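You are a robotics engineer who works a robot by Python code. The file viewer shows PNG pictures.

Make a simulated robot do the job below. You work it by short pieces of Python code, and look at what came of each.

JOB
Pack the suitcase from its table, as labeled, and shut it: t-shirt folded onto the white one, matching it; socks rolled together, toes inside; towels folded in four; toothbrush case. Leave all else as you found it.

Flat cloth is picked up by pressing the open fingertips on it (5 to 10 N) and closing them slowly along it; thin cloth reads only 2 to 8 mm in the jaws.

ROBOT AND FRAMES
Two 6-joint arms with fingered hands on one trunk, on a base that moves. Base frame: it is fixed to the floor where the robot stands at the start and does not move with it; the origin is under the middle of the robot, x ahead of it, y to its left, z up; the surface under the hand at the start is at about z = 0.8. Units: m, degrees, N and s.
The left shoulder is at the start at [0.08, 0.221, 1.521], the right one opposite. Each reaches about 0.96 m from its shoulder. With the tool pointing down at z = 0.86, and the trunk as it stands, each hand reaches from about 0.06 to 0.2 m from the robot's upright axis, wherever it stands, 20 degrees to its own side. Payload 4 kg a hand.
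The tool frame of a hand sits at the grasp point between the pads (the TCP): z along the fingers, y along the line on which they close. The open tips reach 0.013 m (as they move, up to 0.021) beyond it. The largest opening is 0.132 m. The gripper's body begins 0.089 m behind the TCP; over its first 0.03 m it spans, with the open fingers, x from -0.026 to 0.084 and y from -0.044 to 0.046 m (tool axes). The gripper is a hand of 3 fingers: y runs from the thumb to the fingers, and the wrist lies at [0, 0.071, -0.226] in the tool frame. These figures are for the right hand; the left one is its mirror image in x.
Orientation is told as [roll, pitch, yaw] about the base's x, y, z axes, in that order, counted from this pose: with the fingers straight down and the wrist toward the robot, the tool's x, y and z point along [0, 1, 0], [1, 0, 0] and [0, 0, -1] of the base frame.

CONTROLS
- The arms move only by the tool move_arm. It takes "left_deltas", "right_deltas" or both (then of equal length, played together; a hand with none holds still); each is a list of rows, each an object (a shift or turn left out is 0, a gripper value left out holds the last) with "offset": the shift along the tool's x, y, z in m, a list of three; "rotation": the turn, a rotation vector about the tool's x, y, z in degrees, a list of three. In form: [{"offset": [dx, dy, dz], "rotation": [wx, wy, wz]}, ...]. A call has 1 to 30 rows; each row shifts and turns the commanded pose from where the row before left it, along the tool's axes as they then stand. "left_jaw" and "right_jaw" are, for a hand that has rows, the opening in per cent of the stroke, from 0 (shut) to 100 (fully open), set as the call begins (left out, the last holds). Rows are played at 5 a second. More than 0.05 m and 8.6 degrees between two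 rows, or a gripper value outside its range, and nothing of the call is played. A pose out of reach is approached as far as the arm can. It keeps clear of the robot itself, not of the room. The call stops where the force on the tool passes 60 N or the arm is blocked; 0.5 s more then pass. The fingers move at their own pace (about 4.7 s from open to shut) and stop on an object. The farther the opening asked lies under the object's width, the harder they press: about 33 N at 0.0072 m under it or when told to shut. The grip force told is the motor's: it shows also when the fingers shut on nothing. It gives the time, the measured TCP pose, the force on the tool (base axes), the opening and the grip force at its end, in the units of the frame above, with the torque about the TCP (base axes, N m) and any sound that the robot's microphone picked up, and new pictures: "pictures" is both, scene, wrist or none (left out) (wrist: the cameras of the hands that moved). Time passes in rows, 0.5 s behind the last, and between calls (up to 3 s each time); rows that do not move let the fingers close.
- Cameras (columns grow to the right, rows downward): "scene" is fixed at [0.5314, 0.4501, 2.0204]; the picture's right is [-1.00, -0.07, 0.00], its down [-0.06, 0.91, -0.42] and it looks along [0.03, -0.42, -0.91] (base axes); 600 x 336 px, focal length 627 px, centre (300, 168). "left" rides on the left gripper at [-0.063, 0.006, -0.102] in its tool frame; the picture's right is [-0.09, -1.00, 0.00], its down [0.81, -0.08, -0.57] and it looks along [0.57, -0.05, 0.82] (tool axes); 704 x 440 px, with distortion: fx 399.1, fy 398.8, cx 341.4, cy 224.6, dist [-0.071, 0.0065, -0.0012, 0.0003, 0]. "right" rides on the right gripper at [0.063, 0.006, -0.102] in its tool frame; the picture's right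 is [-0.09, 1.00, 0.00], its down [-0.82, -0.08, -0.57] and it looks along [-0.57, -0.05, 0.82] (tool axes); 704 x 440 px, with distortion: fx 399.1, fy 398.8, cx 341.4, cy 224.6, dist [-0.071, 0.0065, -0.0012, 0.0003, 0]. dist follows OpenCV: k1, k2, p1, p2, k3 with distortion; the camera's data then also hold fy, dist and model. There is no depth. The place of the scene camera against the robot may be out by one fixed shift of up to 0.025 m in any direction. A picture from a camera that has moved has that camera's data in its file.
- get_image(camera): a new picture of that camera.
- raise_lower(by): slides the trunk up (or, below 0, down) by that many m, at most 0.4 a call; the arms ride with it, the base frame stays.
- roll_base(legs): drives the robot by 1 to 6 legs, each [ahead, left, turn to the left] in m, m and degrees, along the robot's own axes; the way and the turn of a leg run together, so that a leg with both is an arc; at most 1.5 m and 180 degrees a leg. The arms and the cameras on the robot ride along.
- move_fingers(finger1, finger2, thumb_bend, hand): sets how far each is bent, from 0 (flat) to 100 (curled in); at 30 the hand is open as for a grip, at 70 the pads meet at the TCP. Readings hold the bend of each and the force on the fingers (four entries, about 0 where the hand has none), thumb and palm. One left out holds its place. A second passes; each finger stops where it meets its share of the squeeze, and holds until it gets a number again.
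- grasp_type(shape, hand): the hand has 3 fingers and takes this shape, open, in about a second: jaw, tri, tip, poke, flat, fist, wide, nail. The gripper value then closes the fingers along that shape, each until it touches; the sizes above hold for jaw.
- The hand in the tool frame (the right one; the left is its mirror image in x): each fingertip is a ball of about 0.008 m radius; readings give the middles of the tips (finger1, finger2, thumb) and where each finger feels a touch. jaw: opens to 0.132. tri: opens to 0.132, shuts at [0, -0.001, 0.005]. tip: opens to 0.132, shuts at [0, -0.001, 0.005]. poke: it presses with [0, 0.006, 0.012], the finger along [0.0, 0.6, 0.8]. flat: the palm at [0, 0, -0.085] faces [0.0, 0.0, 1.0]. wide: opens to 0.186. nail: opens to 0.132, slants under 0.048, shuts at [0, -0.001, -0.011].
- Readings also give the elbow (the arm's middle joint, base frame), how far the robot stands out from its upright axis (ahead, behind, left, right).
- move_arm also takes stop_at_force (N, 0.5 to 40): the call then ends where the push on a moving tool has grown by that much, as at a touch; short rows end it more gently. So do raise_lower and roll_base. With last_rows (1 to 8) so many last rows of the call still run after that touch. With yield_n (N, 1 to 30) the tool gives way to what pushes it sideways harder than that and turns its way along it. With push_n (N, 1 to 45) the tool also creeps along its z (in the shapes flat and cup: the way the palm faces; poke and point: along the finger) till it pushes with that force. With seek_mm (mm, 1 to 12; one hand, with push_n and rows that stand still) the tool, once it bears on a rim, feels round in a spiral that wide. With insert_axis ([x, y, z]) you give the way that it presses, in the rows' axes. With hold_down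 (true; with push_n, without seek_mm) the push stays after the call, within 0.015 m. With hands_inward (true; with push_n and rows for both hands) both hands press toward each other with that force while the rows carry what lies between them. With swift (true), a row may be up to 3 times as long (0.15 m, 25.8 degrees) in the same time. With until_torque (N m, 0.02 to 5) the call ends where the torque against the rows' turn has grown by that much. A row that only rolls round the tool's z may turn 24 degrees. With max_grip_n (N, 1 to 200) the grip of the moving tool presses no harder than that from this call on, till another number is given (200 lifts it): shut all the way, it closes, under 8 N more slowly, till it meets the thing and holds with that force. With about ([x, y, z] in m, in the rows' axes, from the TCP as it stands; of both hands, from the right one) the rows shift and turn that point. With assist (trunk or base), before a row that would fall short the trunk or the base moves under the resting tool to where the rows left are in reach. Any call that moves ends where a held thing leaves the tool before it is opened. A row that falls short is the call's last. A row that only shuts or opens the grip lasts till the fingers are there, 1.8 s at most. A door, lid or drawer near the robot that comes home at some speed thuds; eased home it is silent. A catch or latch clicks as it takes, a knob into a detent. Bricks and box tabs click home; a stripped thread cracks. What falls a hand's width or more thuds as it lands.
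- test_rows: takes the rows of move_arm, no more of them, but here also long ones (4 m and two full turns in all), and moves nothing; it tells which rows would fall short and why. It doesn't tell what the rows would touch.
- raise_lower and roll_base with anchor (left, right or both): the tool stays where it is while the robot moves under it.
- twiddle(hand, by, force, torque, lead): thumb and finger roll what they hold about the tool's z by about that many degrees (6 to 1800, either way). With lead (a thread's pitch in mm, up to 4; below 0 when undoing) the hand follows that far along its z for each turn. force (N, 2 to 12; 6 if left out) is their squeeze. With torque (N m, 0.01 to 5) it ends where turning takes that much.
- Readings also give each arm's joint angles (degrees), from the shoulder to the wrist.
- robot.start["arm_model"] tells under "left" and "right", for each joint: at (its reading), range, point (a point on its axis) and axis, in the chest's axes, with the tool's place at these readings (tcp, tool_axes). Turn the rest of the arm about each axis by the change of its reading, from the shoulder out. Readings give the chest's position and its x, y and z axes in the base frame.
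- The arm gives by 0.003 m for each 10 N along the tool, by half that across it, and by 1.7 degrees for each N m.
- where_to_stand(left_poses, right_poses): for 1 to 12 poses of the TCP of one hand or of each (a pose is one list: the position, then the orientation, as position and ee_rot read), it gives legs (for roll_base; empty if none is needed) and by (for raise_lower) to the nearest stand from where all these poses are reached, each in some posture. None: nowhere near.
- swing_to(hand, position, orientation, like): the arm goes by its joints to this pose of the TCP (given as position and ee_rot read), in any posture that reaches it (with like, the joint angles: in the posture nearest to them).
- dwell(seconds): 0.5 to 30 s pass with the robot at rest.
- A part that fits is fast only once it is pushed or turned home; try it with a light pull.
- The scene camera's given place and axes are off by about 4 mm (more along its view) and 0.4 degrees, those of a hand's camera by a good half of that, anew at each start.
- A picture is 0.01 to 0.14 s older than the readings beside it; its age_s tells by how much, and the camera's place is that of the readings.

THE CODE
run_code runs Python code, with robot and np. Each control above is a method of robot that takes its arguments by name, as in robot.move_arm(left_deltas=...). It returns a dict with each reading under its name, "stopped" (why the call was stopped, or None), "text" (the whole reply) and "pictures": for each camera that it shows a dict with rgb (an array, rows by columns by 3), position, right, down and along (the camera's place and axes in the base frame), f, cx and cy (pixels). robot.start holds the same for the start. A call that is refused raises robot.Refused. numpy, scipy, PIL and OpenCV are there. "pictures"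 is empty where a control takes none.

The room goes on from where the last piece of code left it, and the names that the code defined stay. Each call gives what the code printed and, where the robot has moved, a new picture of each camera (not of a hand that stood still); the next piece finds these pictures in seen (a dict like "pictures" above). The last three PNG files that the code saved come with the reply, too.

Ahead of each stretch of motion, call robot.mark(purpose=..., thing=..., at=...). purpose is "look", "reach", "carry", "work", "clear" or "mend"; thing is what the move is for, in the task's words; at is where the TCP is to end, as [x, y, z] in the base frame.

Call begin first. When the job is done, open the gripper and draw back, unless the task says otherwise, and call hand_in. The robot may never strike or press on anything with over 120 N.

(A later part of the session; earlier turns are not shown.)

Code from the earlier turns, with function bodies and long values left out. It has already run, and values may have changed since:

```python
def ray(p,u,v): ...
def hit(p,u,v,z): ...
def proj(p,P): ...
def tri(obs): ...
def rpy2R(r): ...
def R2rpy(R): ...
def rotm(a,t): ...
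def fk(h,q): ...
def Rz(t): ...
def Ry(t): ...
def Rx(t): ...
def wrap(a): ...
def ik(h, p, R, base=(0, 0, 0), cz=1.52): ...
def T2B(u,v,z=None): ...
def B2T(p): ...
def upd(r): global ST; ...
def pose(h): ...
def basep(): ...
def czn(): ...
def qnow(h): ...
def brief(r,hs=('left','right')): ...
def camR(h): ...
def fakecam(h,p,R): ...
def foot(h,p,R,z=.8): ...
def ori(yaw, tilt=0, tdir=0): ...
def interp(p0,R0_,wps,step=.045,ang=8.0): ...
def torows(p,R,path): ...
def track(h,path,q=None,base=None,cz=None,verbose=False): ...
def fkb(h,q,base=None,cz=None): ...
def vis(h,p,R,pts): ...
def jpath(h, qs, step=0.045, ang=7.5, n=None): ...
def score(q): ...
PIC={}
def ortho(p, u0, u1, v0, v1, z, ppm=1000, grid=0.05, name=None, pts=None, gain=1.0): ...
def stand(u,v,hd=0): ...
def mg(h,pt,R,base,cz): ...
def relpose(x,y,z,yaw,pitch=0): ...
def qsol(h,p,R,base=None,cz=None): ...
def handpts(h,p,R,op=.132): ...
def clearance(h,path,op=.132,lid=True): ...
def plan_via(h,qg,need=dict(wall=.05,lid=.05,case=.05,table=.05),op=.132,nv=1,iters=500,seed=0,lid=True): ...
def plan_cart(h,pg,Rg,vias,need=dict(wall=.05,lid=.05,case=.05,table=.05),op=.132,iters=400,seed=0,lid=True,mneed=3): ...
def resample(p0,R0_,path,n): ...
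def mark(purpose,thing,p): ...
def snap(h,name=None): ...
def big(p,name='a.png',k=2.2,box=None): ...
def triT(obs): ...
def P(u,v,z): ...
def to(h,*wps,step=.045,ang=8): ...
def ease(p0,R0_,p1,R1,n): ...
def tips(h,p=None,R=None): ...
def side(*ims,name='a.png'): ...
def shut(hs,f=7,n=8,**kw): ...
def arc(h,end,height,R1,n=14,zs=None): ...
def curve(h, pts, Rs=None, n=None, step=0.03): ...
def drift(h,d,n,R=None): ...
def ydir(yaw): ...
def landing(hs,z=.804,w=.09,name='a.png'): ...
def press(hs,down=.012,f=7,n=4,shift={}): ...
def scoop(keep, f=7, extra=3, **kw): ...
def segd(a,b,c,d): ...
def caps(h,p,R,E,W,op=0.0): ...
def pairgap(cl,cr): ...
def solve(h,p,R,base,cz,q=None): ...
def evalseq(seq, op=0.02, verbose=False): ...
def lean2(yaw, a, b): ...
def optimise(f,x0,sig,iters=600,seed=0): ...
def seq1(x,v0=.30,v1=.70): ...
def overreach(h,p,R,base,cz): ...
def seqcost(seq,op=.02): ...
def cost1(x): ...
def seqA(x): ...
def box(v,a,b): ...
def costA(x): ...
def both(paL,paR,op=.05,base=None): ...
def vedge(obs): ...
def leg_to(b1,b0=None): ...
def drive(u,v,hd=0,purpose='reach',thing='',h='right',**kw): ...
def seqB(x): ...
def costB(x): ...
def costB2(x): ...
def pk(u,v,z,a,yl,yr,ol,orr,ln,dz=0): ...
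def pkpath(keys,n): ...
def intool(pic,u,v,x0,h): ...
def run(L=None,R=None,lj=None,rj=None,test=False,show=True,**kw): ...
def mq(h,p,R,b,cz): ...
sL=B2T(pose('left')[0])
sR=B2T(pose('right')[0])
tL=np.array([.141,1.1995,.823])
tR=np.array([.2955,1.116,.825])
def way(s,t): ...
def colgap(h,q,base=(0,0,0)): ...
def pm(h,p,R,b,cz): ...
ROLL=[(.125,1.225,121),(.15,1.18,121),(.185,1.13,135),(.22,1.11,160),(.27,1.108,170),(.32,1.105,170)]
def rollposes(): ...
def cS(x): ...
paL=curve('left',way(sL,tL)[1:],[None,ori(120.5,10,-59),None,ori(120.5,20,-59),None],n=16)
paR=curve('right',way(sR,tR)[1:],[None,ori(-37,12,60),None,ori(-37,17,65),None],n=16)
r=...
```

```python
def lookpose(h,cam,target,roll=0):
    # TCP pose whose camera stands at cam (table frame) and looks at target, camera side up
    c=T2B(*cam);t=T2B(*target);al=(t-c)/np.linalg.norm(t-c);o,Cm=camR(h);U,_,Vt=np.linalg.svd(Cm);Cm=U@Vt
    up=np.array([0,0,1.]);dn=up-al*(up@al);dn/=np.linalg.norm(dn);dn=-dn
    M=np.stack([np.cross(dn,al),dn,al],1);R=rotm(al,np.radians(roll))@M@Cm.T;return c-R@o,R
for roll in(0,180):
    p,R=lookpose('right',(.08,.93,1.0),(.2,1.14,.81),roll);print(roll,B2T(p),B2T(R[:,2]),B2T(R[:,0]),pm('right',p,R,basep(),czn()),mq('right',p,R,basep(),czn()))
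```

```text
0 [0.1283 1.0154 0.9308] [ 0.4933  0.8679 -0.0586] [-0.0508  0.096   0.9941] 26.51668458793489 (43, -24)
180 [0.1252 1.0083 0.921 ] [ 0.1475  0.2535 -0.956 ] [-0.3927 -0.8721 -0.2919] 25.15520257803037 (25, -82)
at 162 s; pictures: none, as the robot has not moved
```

```python
pV,RV=lookpose('right',(.07,.87,.97),(.2,1.14,.81),0);print(B2T(pV),pm('right',pV,RV,basep(),czn()))
print([min(both([x],[(pV,RV)],.1)) if both([x],[(pV,RV)],.1)!='unreachable' else None for x in rollposes()])
paL=drift('left',(-.008,.013,.002),5);paR=drift('right',(.014,-.008,.002),5)
paL+=ease(*paL[-1],P(.125,1.235,.875),ori(121,15,-59),8);paL+=[paL[-1]]*8
paR+=interp(*paR[-1],[(paR[-1][0]+[0,0,.03],None,.015)]);paR+=ease(*paR[-1],pV,RV,14)
print(len(paL),len(paR),both(paL,paR,.06),track('right',paR),clearance('right',paR[6:],.08))
if run(paL,paR,test=True):
    mark('clear','socks',pV);r=run(paL,paR,lj=28,rj=100)
    pl=snap('left');pr=snap('right');ortho(pl,.06,.38,1.0,1.3,.808,2400,grid=.02,name='a.png');big(pr,'b.png',4,(170,100,530,330))
```

```text
[0.1168 0.9681 0.919 ] 19.449430689820304
[0.184, 0.166, 0.121, 0.157, 0.138, 0.088, 0.13, 0.122, 0.072, 0.094, 0.105, 0.116, 0.081, 0.119, 0.139, 0.08, 0.134, None]
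21 21 [0.053, 0.058, 0.063, 0.069, 0.074, 0.074, 0.075, 0.075, 0.073, 0.073, 0.078, 0.09, 0.105, 0.115, 0.126, 0.14, 0.154, 0.168, 0.178, 0.185, 0.188] {'margin': np.float64(31.4), 'jump': np.float64(14.2), 'umax': np.float64(0.397), 'q': array([ -8., -20.,  78.,  96., -84., -41.])} {'wall': 0.403, 'lid': 0.615, 'case': 0.466, 'table': 0.037}
every row is in reach
t 168.4 stopped None base [-0.4682, 0.7513, 33.4] cz 1.4801
  left T [0.1252 1.2347 0.8741] rpy [0.1, 15.3, 139.2] F [-0.3, 0.7, -0.2] open 0.0384 grip 0.1 q [29.6, -4.3, 0.0, 95.7, 54.8, -102.2, 83.1]
  right T [0.1183 0.967  0.9181] rpy [96.8, -5.3, -7.9] F [0.1, -1.2, -1.7] open 0.1321 grip 0.1 q [-6.7, -20.4, 0.0, 77.6, 95.7, -84.6, -41.7]
at 168 s; pictures: scene, right, left, a.png, b.png
```

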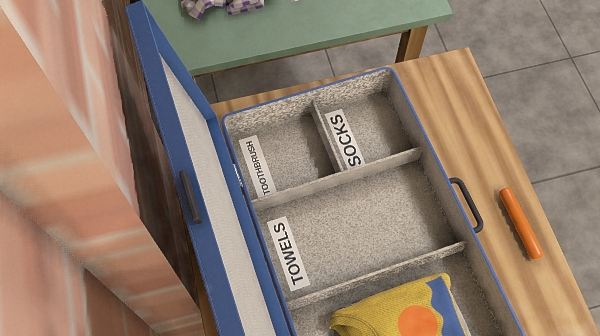

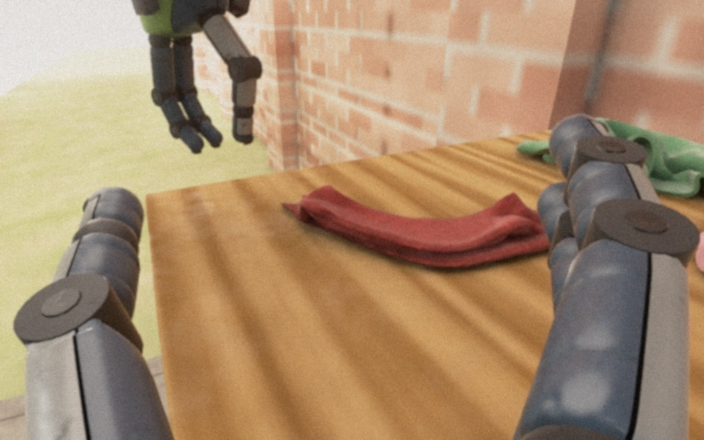

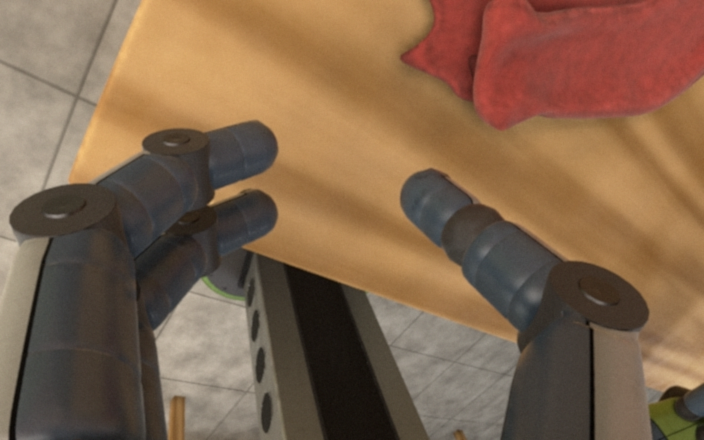

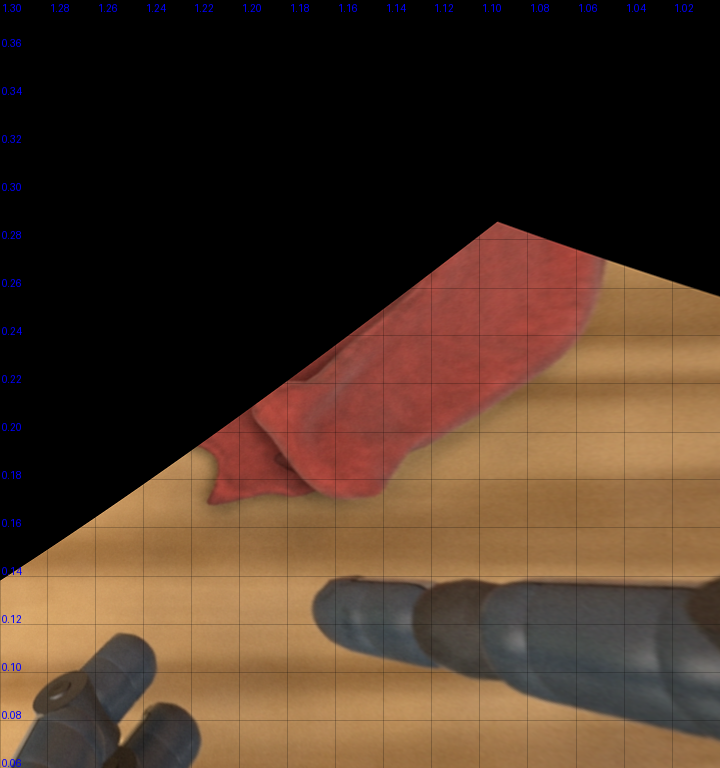

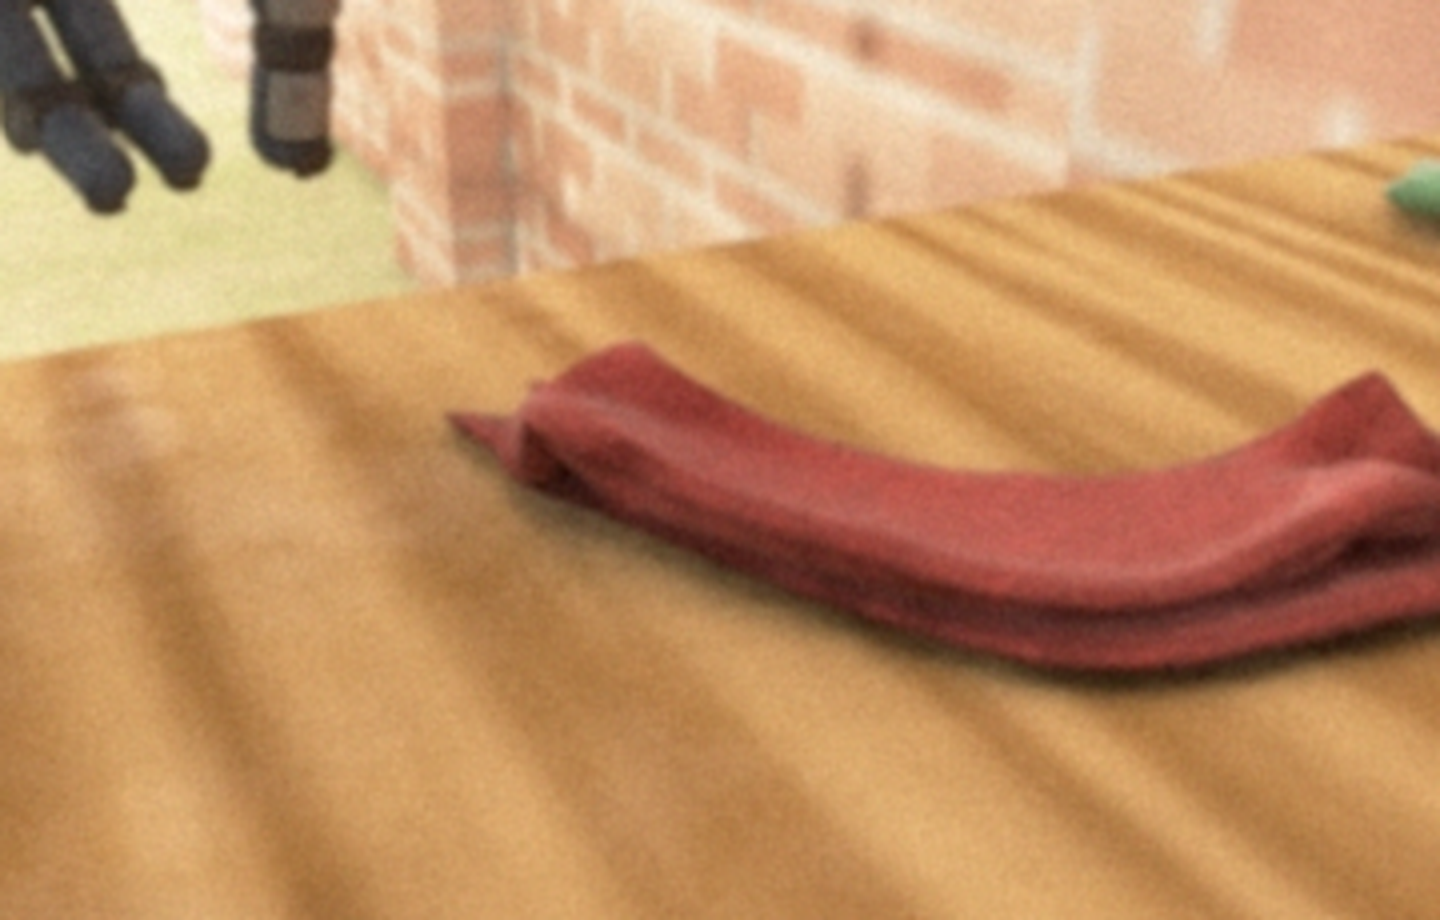

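```python
PIC['L19']=pl;PIC['R19']=pr
a=ortho(pr,.1,.45,.98,1.28,.81,2400,grid=.02);b=ortho(pl,.1,.45,.98,1.28,.81,2400,grid=.02);side(a,b)
print('toe horn',triT([(pr,170+445/4,100+413/4),(pl,401,58)]))
print('top hump near corner',triT([(pr,170+525/4,100+410/4),(pl,500,128)]))
```

```text
toe horn (array([0.17  , 1.2108, 0.8042]), [0.0005, 0.0005])
top hump near corner (array([0.1728, 1.1604, 0.8258]), [0.0004, 0.0004])
at 168 s; pictures: a.png
```

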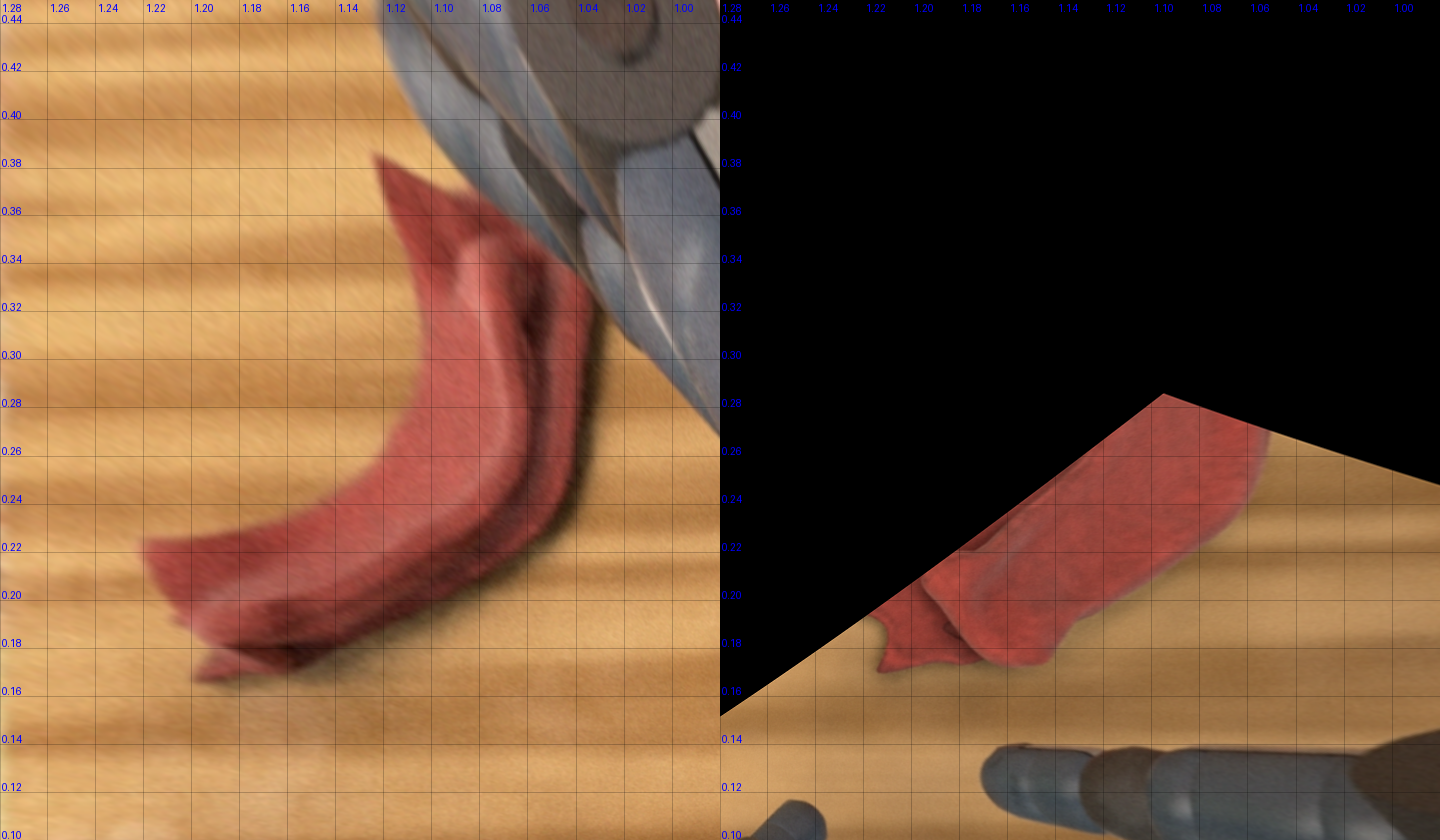

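```python
def rollR(hd,ln): return ori(hd+180,ln,hd)      # hd: rolling direction; two fingers behind, thumb ahead; ln>0 fingers point ahead
def tcp_from_rear(rear,hd,ln,op):
    R=rollR(hd,ln);return T2B(*rear)-R@np.array([0,op/2+.008,.005]),R
hd=-61
p,R=tcp_from_rear((.183,1.215,.808+.018),hd,25,.05);paL=ease(*pose('left'),p,R,6);print(track('left',paL),pm('left',p,R,basep(),czn()))
for ln in(-45,-60,-70): print(ln,[int(pm('left',P(u,v,.845),rollR(h_,ln),basep(),czn())) for u,v,h_ in[(.225,1.14,-61),(.25,1.1,-45),(.29,1.075,-20),(.34,1.07,-10)]])
mark('reach','socks',p);r=run(paL,None,lj=38);landing(['left'],.81,.07);big(snap('right'),'b.png',4,(170,100,530,330))
```

```text
{'margin': np.float64(13.4), 'jump': np.float64(4.4), 'umax': np.float64(0.276), 'q': array([ 22.,   3.,  78.,  64., -94.,  79.])} 21.269913773171197
-45 [28, 23, -36, -49]
-60 [19, -37, -54, -67]
-70 [-1, -48, -66, -79]
t 170.1 stopped None base [-0.4682, 0.7513, 33.4] cz 1.4801
  left T [0.1965 1.1916 0.8451] rpy [-0.2, 24.7, 137.2] F [-1.1, 1.2, 0.1] open 0.0499 grip 0.0 q [21.9, 2.6, 0.0, 79.2, 63.8, -93.7, 78.9]
left [[0.194, 1.222, 0.826], [0.172, 1.21, 0.827], [0.212, 1.163, 0.856]]
at 170 s; pictures: scene, left, a.png, b.png
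```

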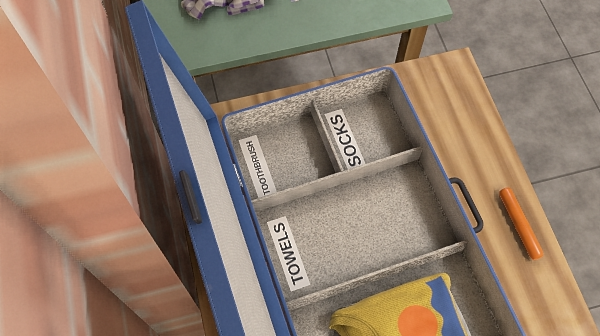

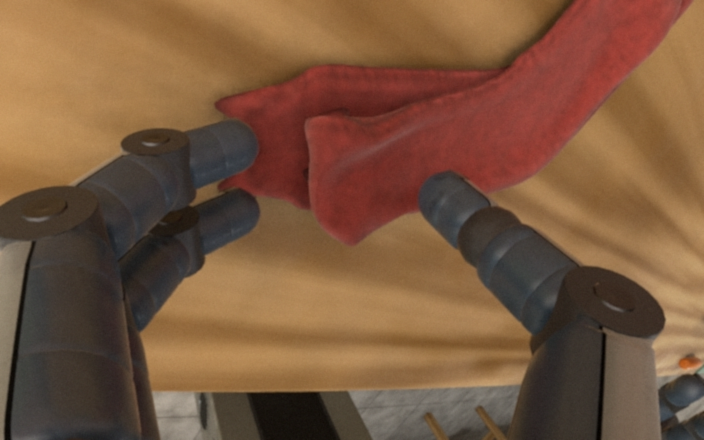

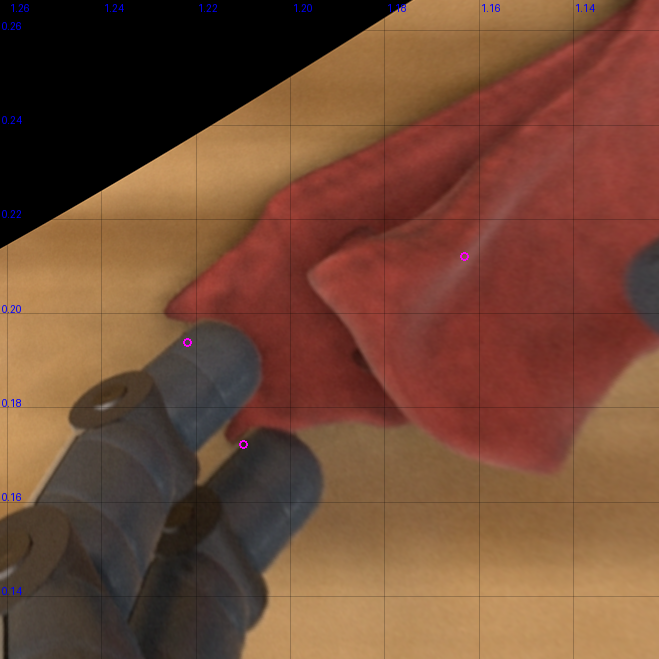

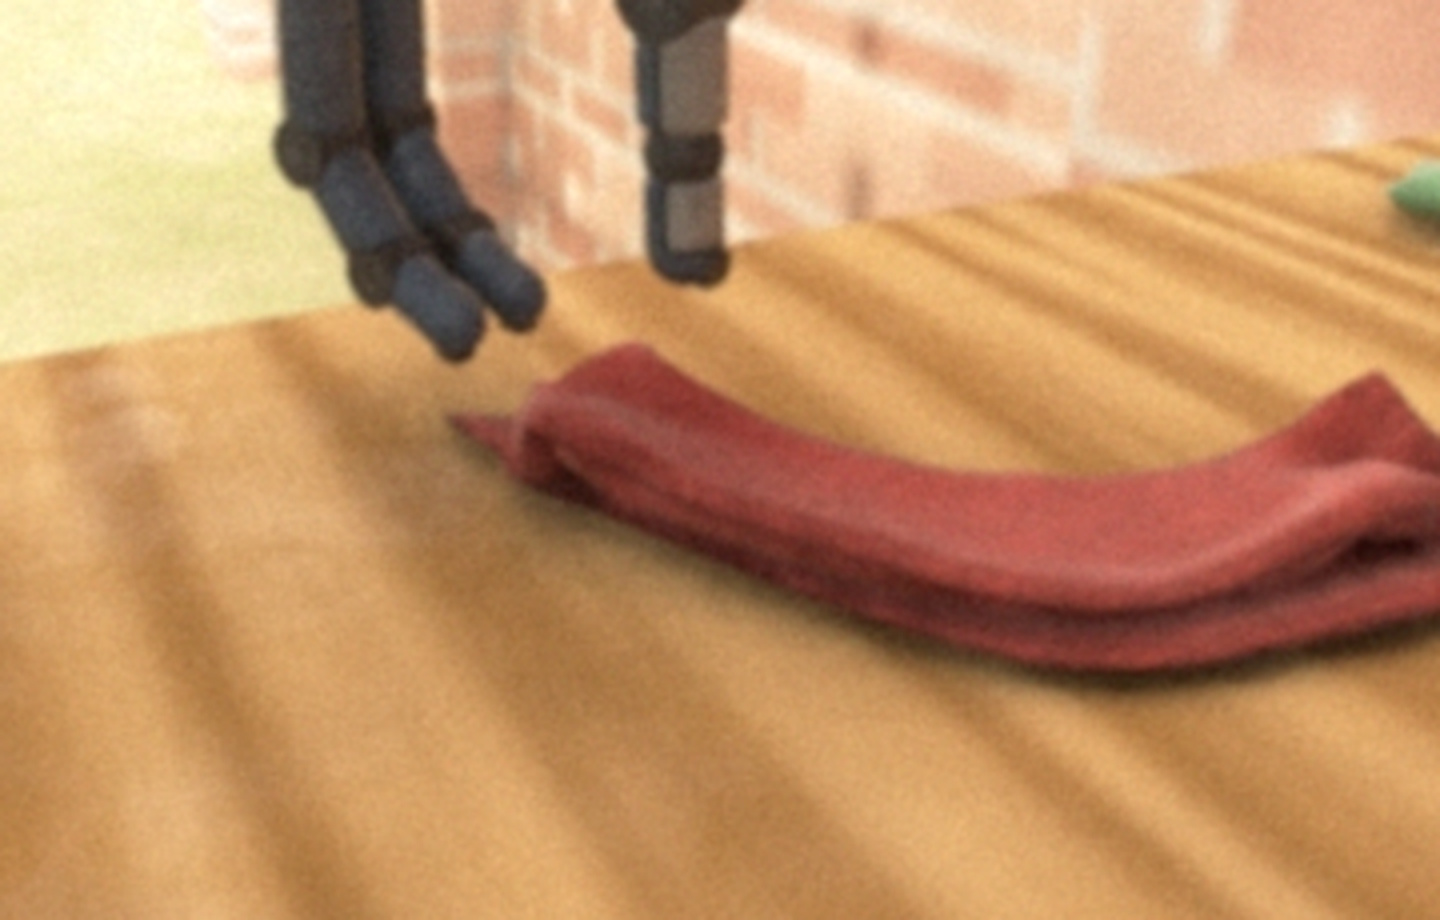

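```python
def sweep(h,hd,ln,op0,op1,rear0,fwd=1.0,n=None,dz=0):
    # close from op0 to op1; the rear tips slide level by the share fwd of the closing way
    n=n or int(np.ceil((op0-op1)/.0056));d=np.array([*ydir(hd),0]);out=[]
    for i in range(1,n+1):
        op=op0+(op1-op0)*i/n;out.append(tcp_from_rear(np.array(rear0)+d*fwd*(op0-op)*np.cos(np.radians(ln))+[0,0,dz*i/n],hd,ln,op))
    return out
rear=(.188,1.213,.8115)
p,R=tcp_from_rear(rear,hd,25,.05);mark('work','socks',p)
r=run(ease(*pose('left'),p,R,3),None,show=False);r=press(['left'],down=.001,f=5,n=3);print(tips('left'))
t=tips('left');rear=(t[0]+t[1])/2
pa=sweep('left',hd,25,.05,.012,rear);pa+=[pa[-1]]*3
r=run(pa,None,lj=0,max_grip_n=14);print(r['left_fingertips'],tips('left'));big(snap('right'),'b.png',4,(170,100,530,330))
```

```text
t 172.3 stopped None base [-0.4682, 0.7513, 33.4] cz 1.4801
  left T [0.2027 1.1876 0.8278] rpy [0.3, 25.1, 137.4] F [-1.3, 1.6, 1.5] open 0.0496 grip 0.1 q [21.0, 4.1, 0.0, 74.4, 64.1, -91.6, 76.6]
[[0.2005 1.2169 0.8095]
 [0.1783 1.2058 0.8096]
 [0.2184 1.1593 0.8388]]
t 175.0 stopped None base [-0.4682, 0.7513, 33.4] cz 1.4801
  left T [0.2111 1.1716 0.8193] rpy [0.0, 25.4, 137.2] F [-0.4, 1.6, 0.0] open 0.0 grip 5.6 q [18.6, 4.1, 0.0, 72.7, 65.0, -88.7, 75.9]
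[[-0.0116, 0.0062, 0.006], [0.0129, 0.0072, 0.0068], [-0.0004, -0.008, 0.0061]] [[0.2198 1.1799 0.8112]
 [0.1981 1.1685 0.8101]
 [0.2162 1.1632 0.8172]]
at 175 s; pictures: scene, left, b.png
```

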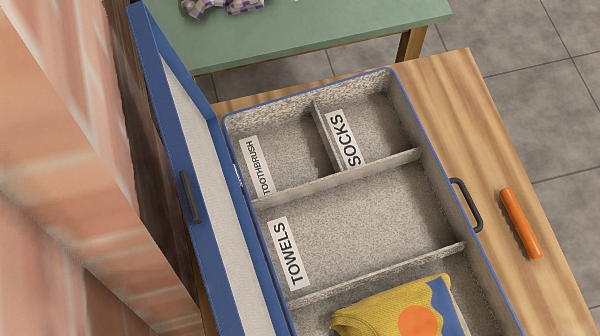

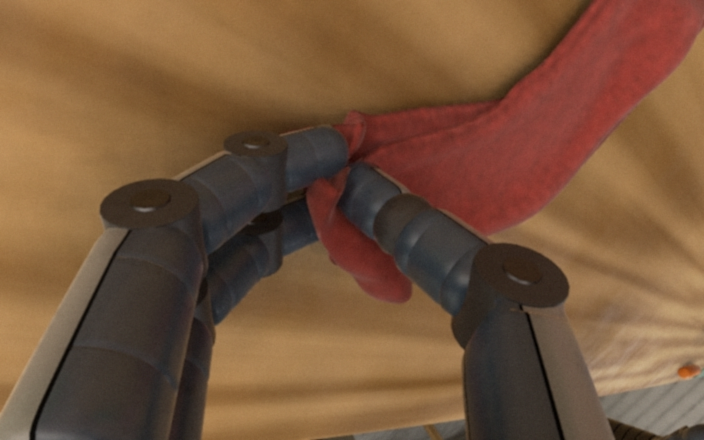

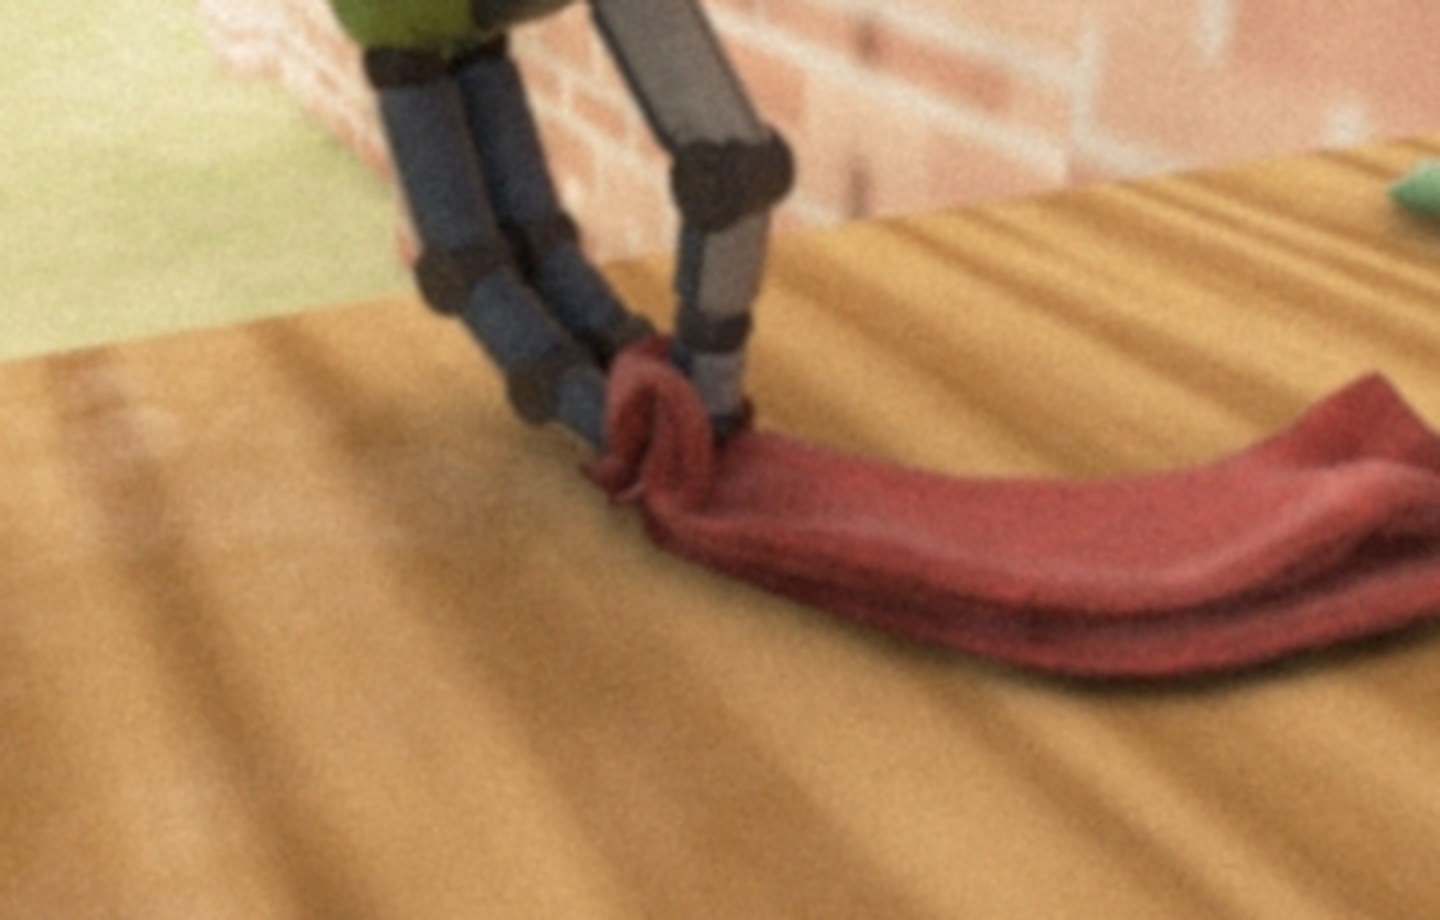

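```python
def stroke(h,hd0,hd1,ln0,ln1,fwd,z1,hump=0.004,n=None):
    p0=B2T(pose(h)[0]);n=n or int(np.ceil(max(abs(ln1-ln0),abs(hd1-hd0))/7.5));out=[];p=p0.copy();sp=0
    for i in range(1,n+1):
        t=i/n;hd=hd0+(hd1-hd0)*t;s=t**1.4;p[:2]+=ydir(hd)*fwd*(s-sp);sp=s
        p[2]=p0[2]+(z1-p0[2])*np.sin(np.pi/2*t)+hump*np.sin(np.pi*t);out.append((T2B(*p),rollR(hd,ln0+(ln1-ln0)*t)))
    return out
def sideview(name='b.png',k=4,box=(170,100,530,330)): big(snap('right'),name,k,box)
pa=stroke('left',hd,hd,25,-45,.025,.84);print(track('left',pa),min(both(pa,[pose('right')]*len(pa),.13)))
if run(pa,None,test=True):
    mark('work','socks',pa[-1][0]);r=run(pa,None);print(r['left_fingertips'],tips('left'));sideview()
```

```text
{'margin': np.float64(28.7), 'jump': np.float64(7.5), 'umax': np.float64(0.336), 'q': array([-20.,  15.,  68.,  -4., -86., 124.])} 0.081
every row is in reach
t 178.2 stopped None base [-0.4682, 0.7513, 33.4] cz 1.4801
  left T [0.2234 1.1491 0.84  ] rpy [-0.2, -45.3, 137.3] F [0.1, 0.3, -0.3] open 0.0 grip 14.1 q [-20.5, 14.8, 0.0, 68.4, -4.5, -86.1, 124.7]
[[-0.0118, 0.0067, 0.0063], [0.012, 0.0075, 0.006], [-0.0002, -0.0045, 0.0045]] [[0.2293 1.1629 0.8404]
 [0.2083 1.1517 0.8411]
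 [0.2236 1.1493 0.8336]]
at 178 s; pictures: scene, left, b.png
```

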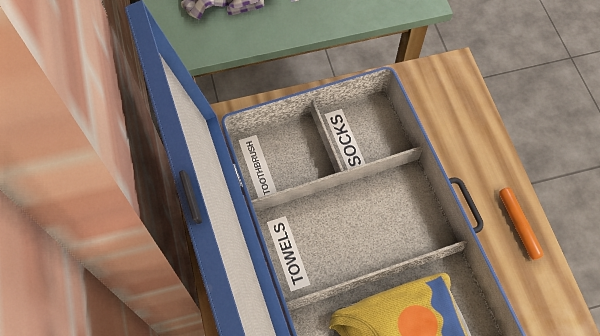

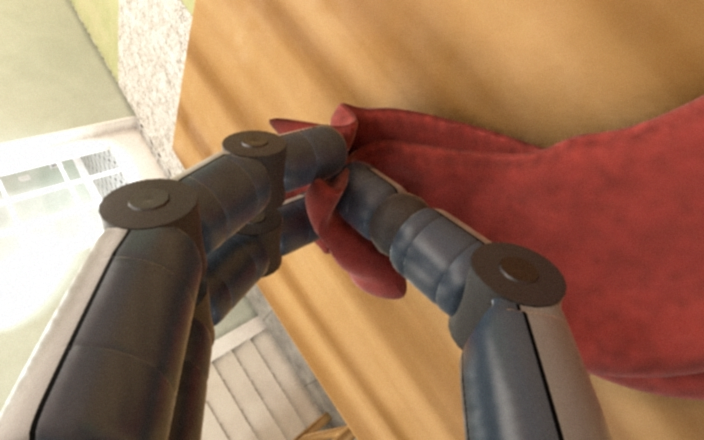

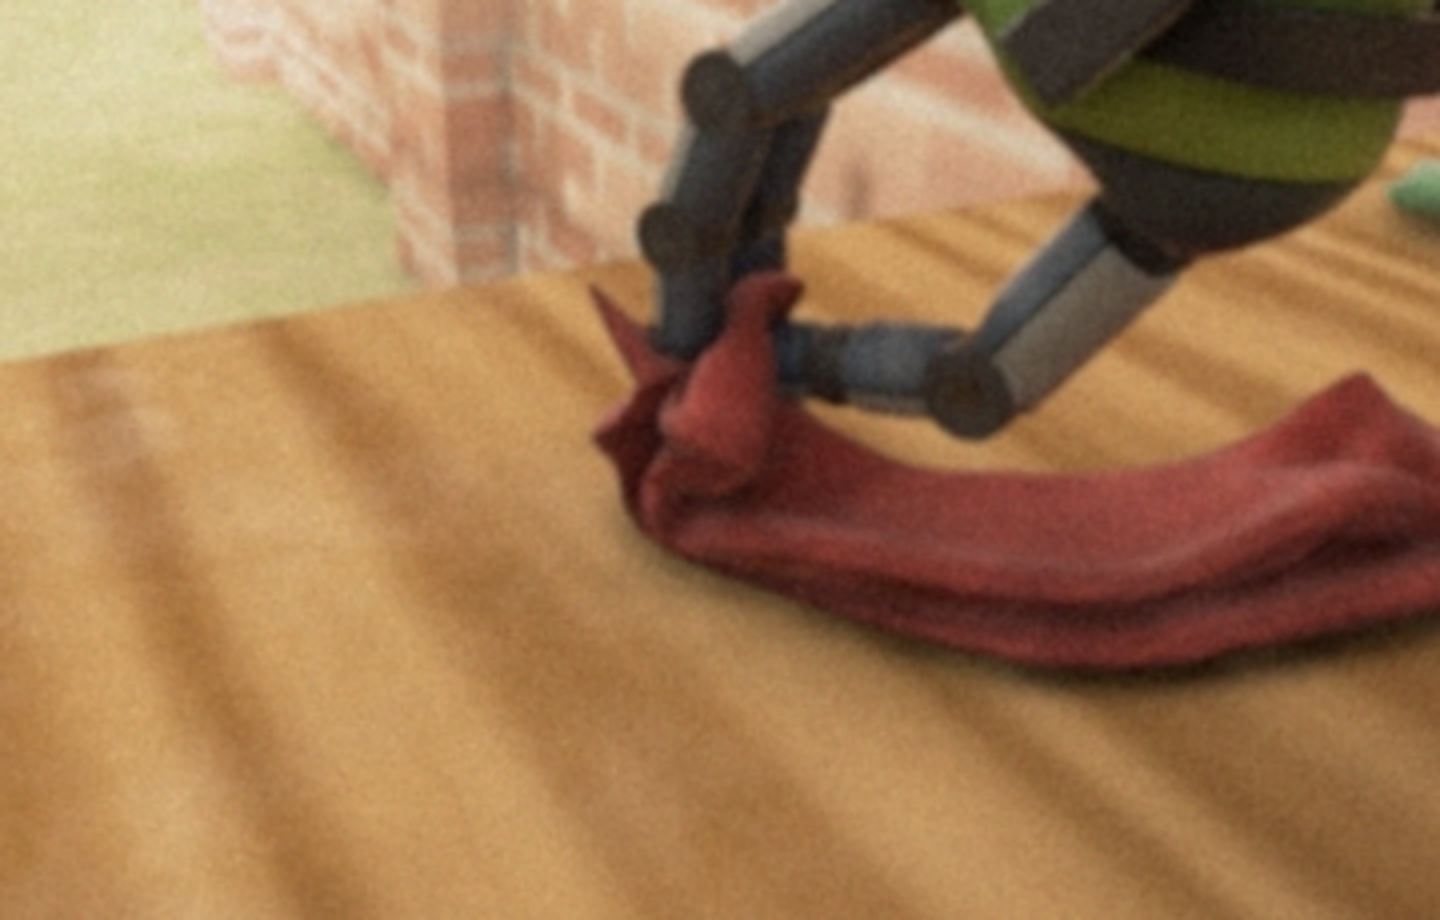

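```python
d3=np.array([*ydir(hd),0])
pa=drift('left',d3*.022+[0,0,-.002],3)
mark('work','socks',pa[-1][0]);r=run(pa,None,show=False);sideview('a.png')
pa=drift('left',d3*.008+[0,0,.012],5);p1=B2T(pa[-1][0])
pa+=ease(*pa[-1],P(*(p1+[0,0,.03]-d3*.01)),rollR(hd,-15),5)
r=run(pa,None,lj=38);sideview()
```

```text
t 182.4 stopped None base [-0.4682, 0.7513, 33.4] cz 1.4801
  left T [0.2328 1.1325 0.88  ] rpy [0.1, -15.1, 137.1] F [-0.8, 0.6, -0.8] open 0.0496 grip 0.1 q [-9.0, 5.9, 0.0, 91.4, 22.9, -87.4, 113.6]
at 182 s; pictures: scene, left, a.png, b.png
```

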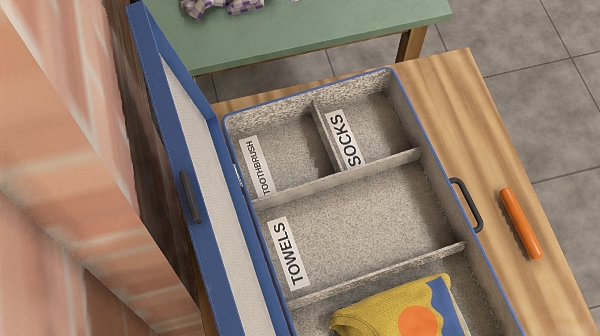

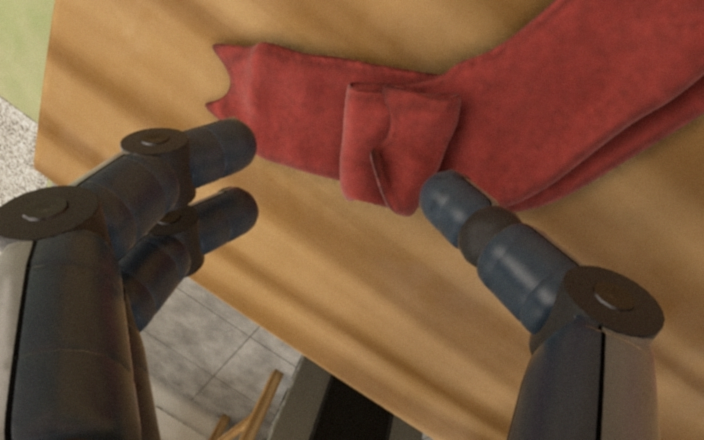

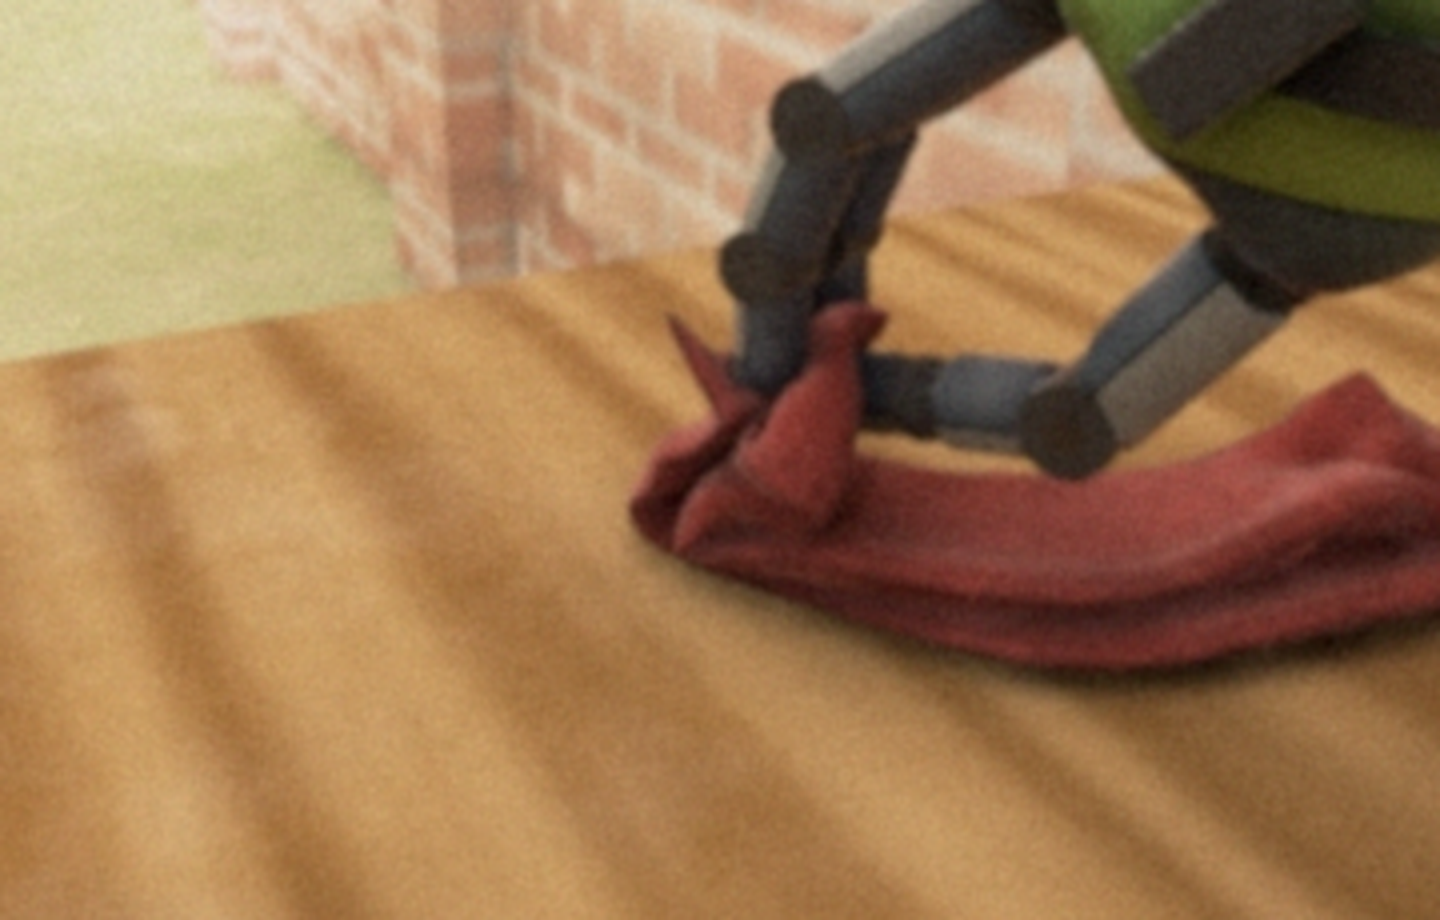

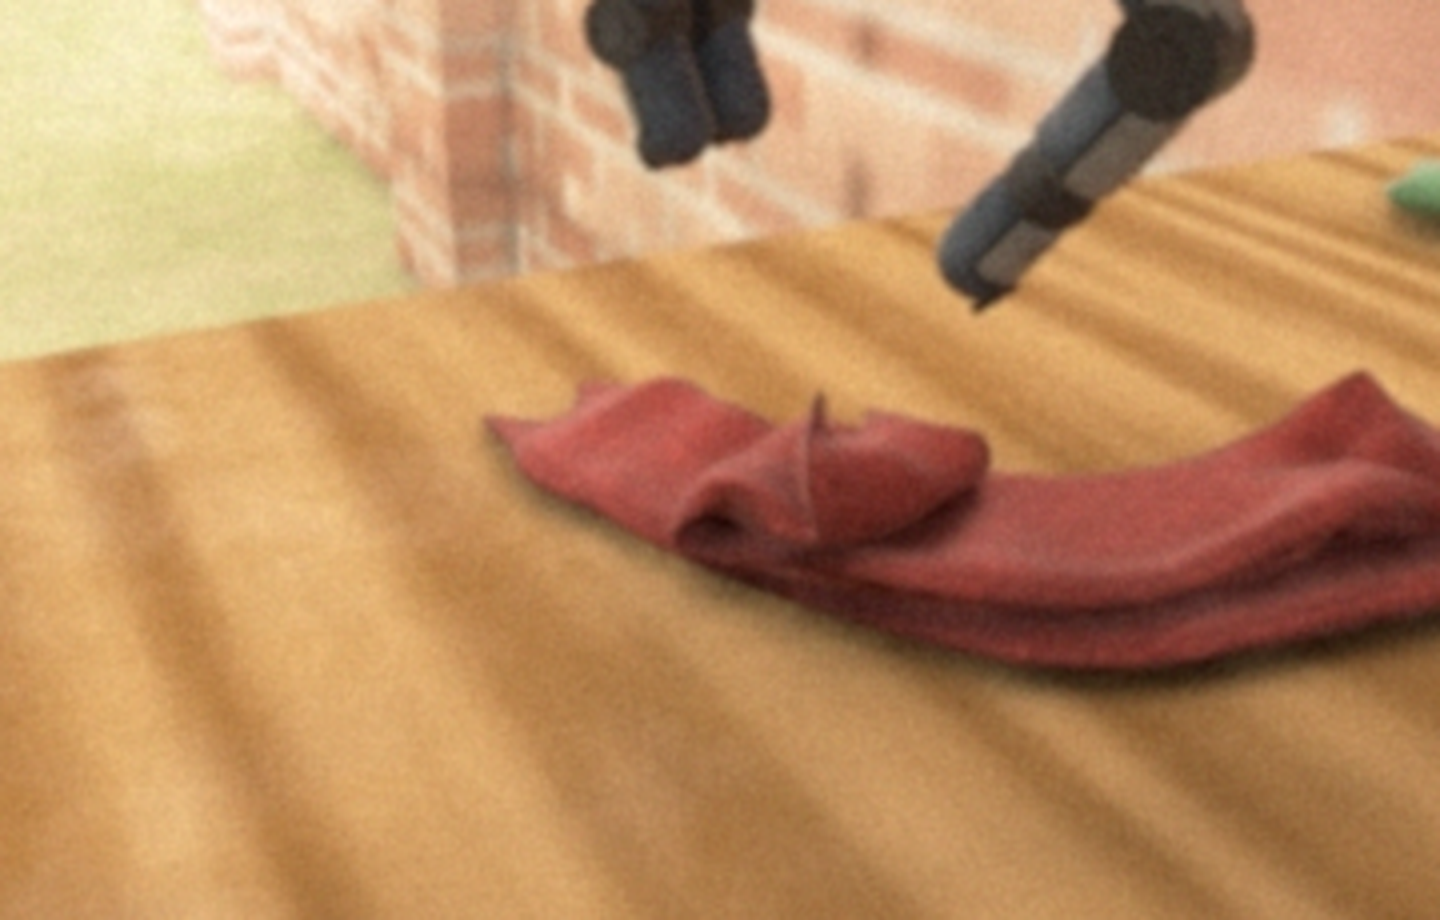

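```python
pl=snap('left','L20');pr=snap('right','R20');big(pl,'a.png',4,(180,20,560,250));big(pr,'b.png',7,(270,170,450,270));ortho(pl,.14,.36,1.02,1.24,.82,4000,grid=.02,name='c.png')
print('horn up',triT([(pl,371,151),(pr,170+820/4,100+395/4)]),'B near horn',triT([(pl,206,106),(pr,170+485/4,100+417/4)]),'crease near',triT([(pl,343,195),(pr,170+680/4,100+520/4)]))
```

```text
horn up (array([0.2281, 1.1307, 0.83  ]), [0.0009, 0.0009]) B near horn (array([0.1791, 1.2088, 0.8016]), [0.0003, 0.0003]) crease near (array([0.1922, 1.1253, 0.8117]), [0.0, 0.0])
at 182 s; pictures: a.png, b.png, c.png
```

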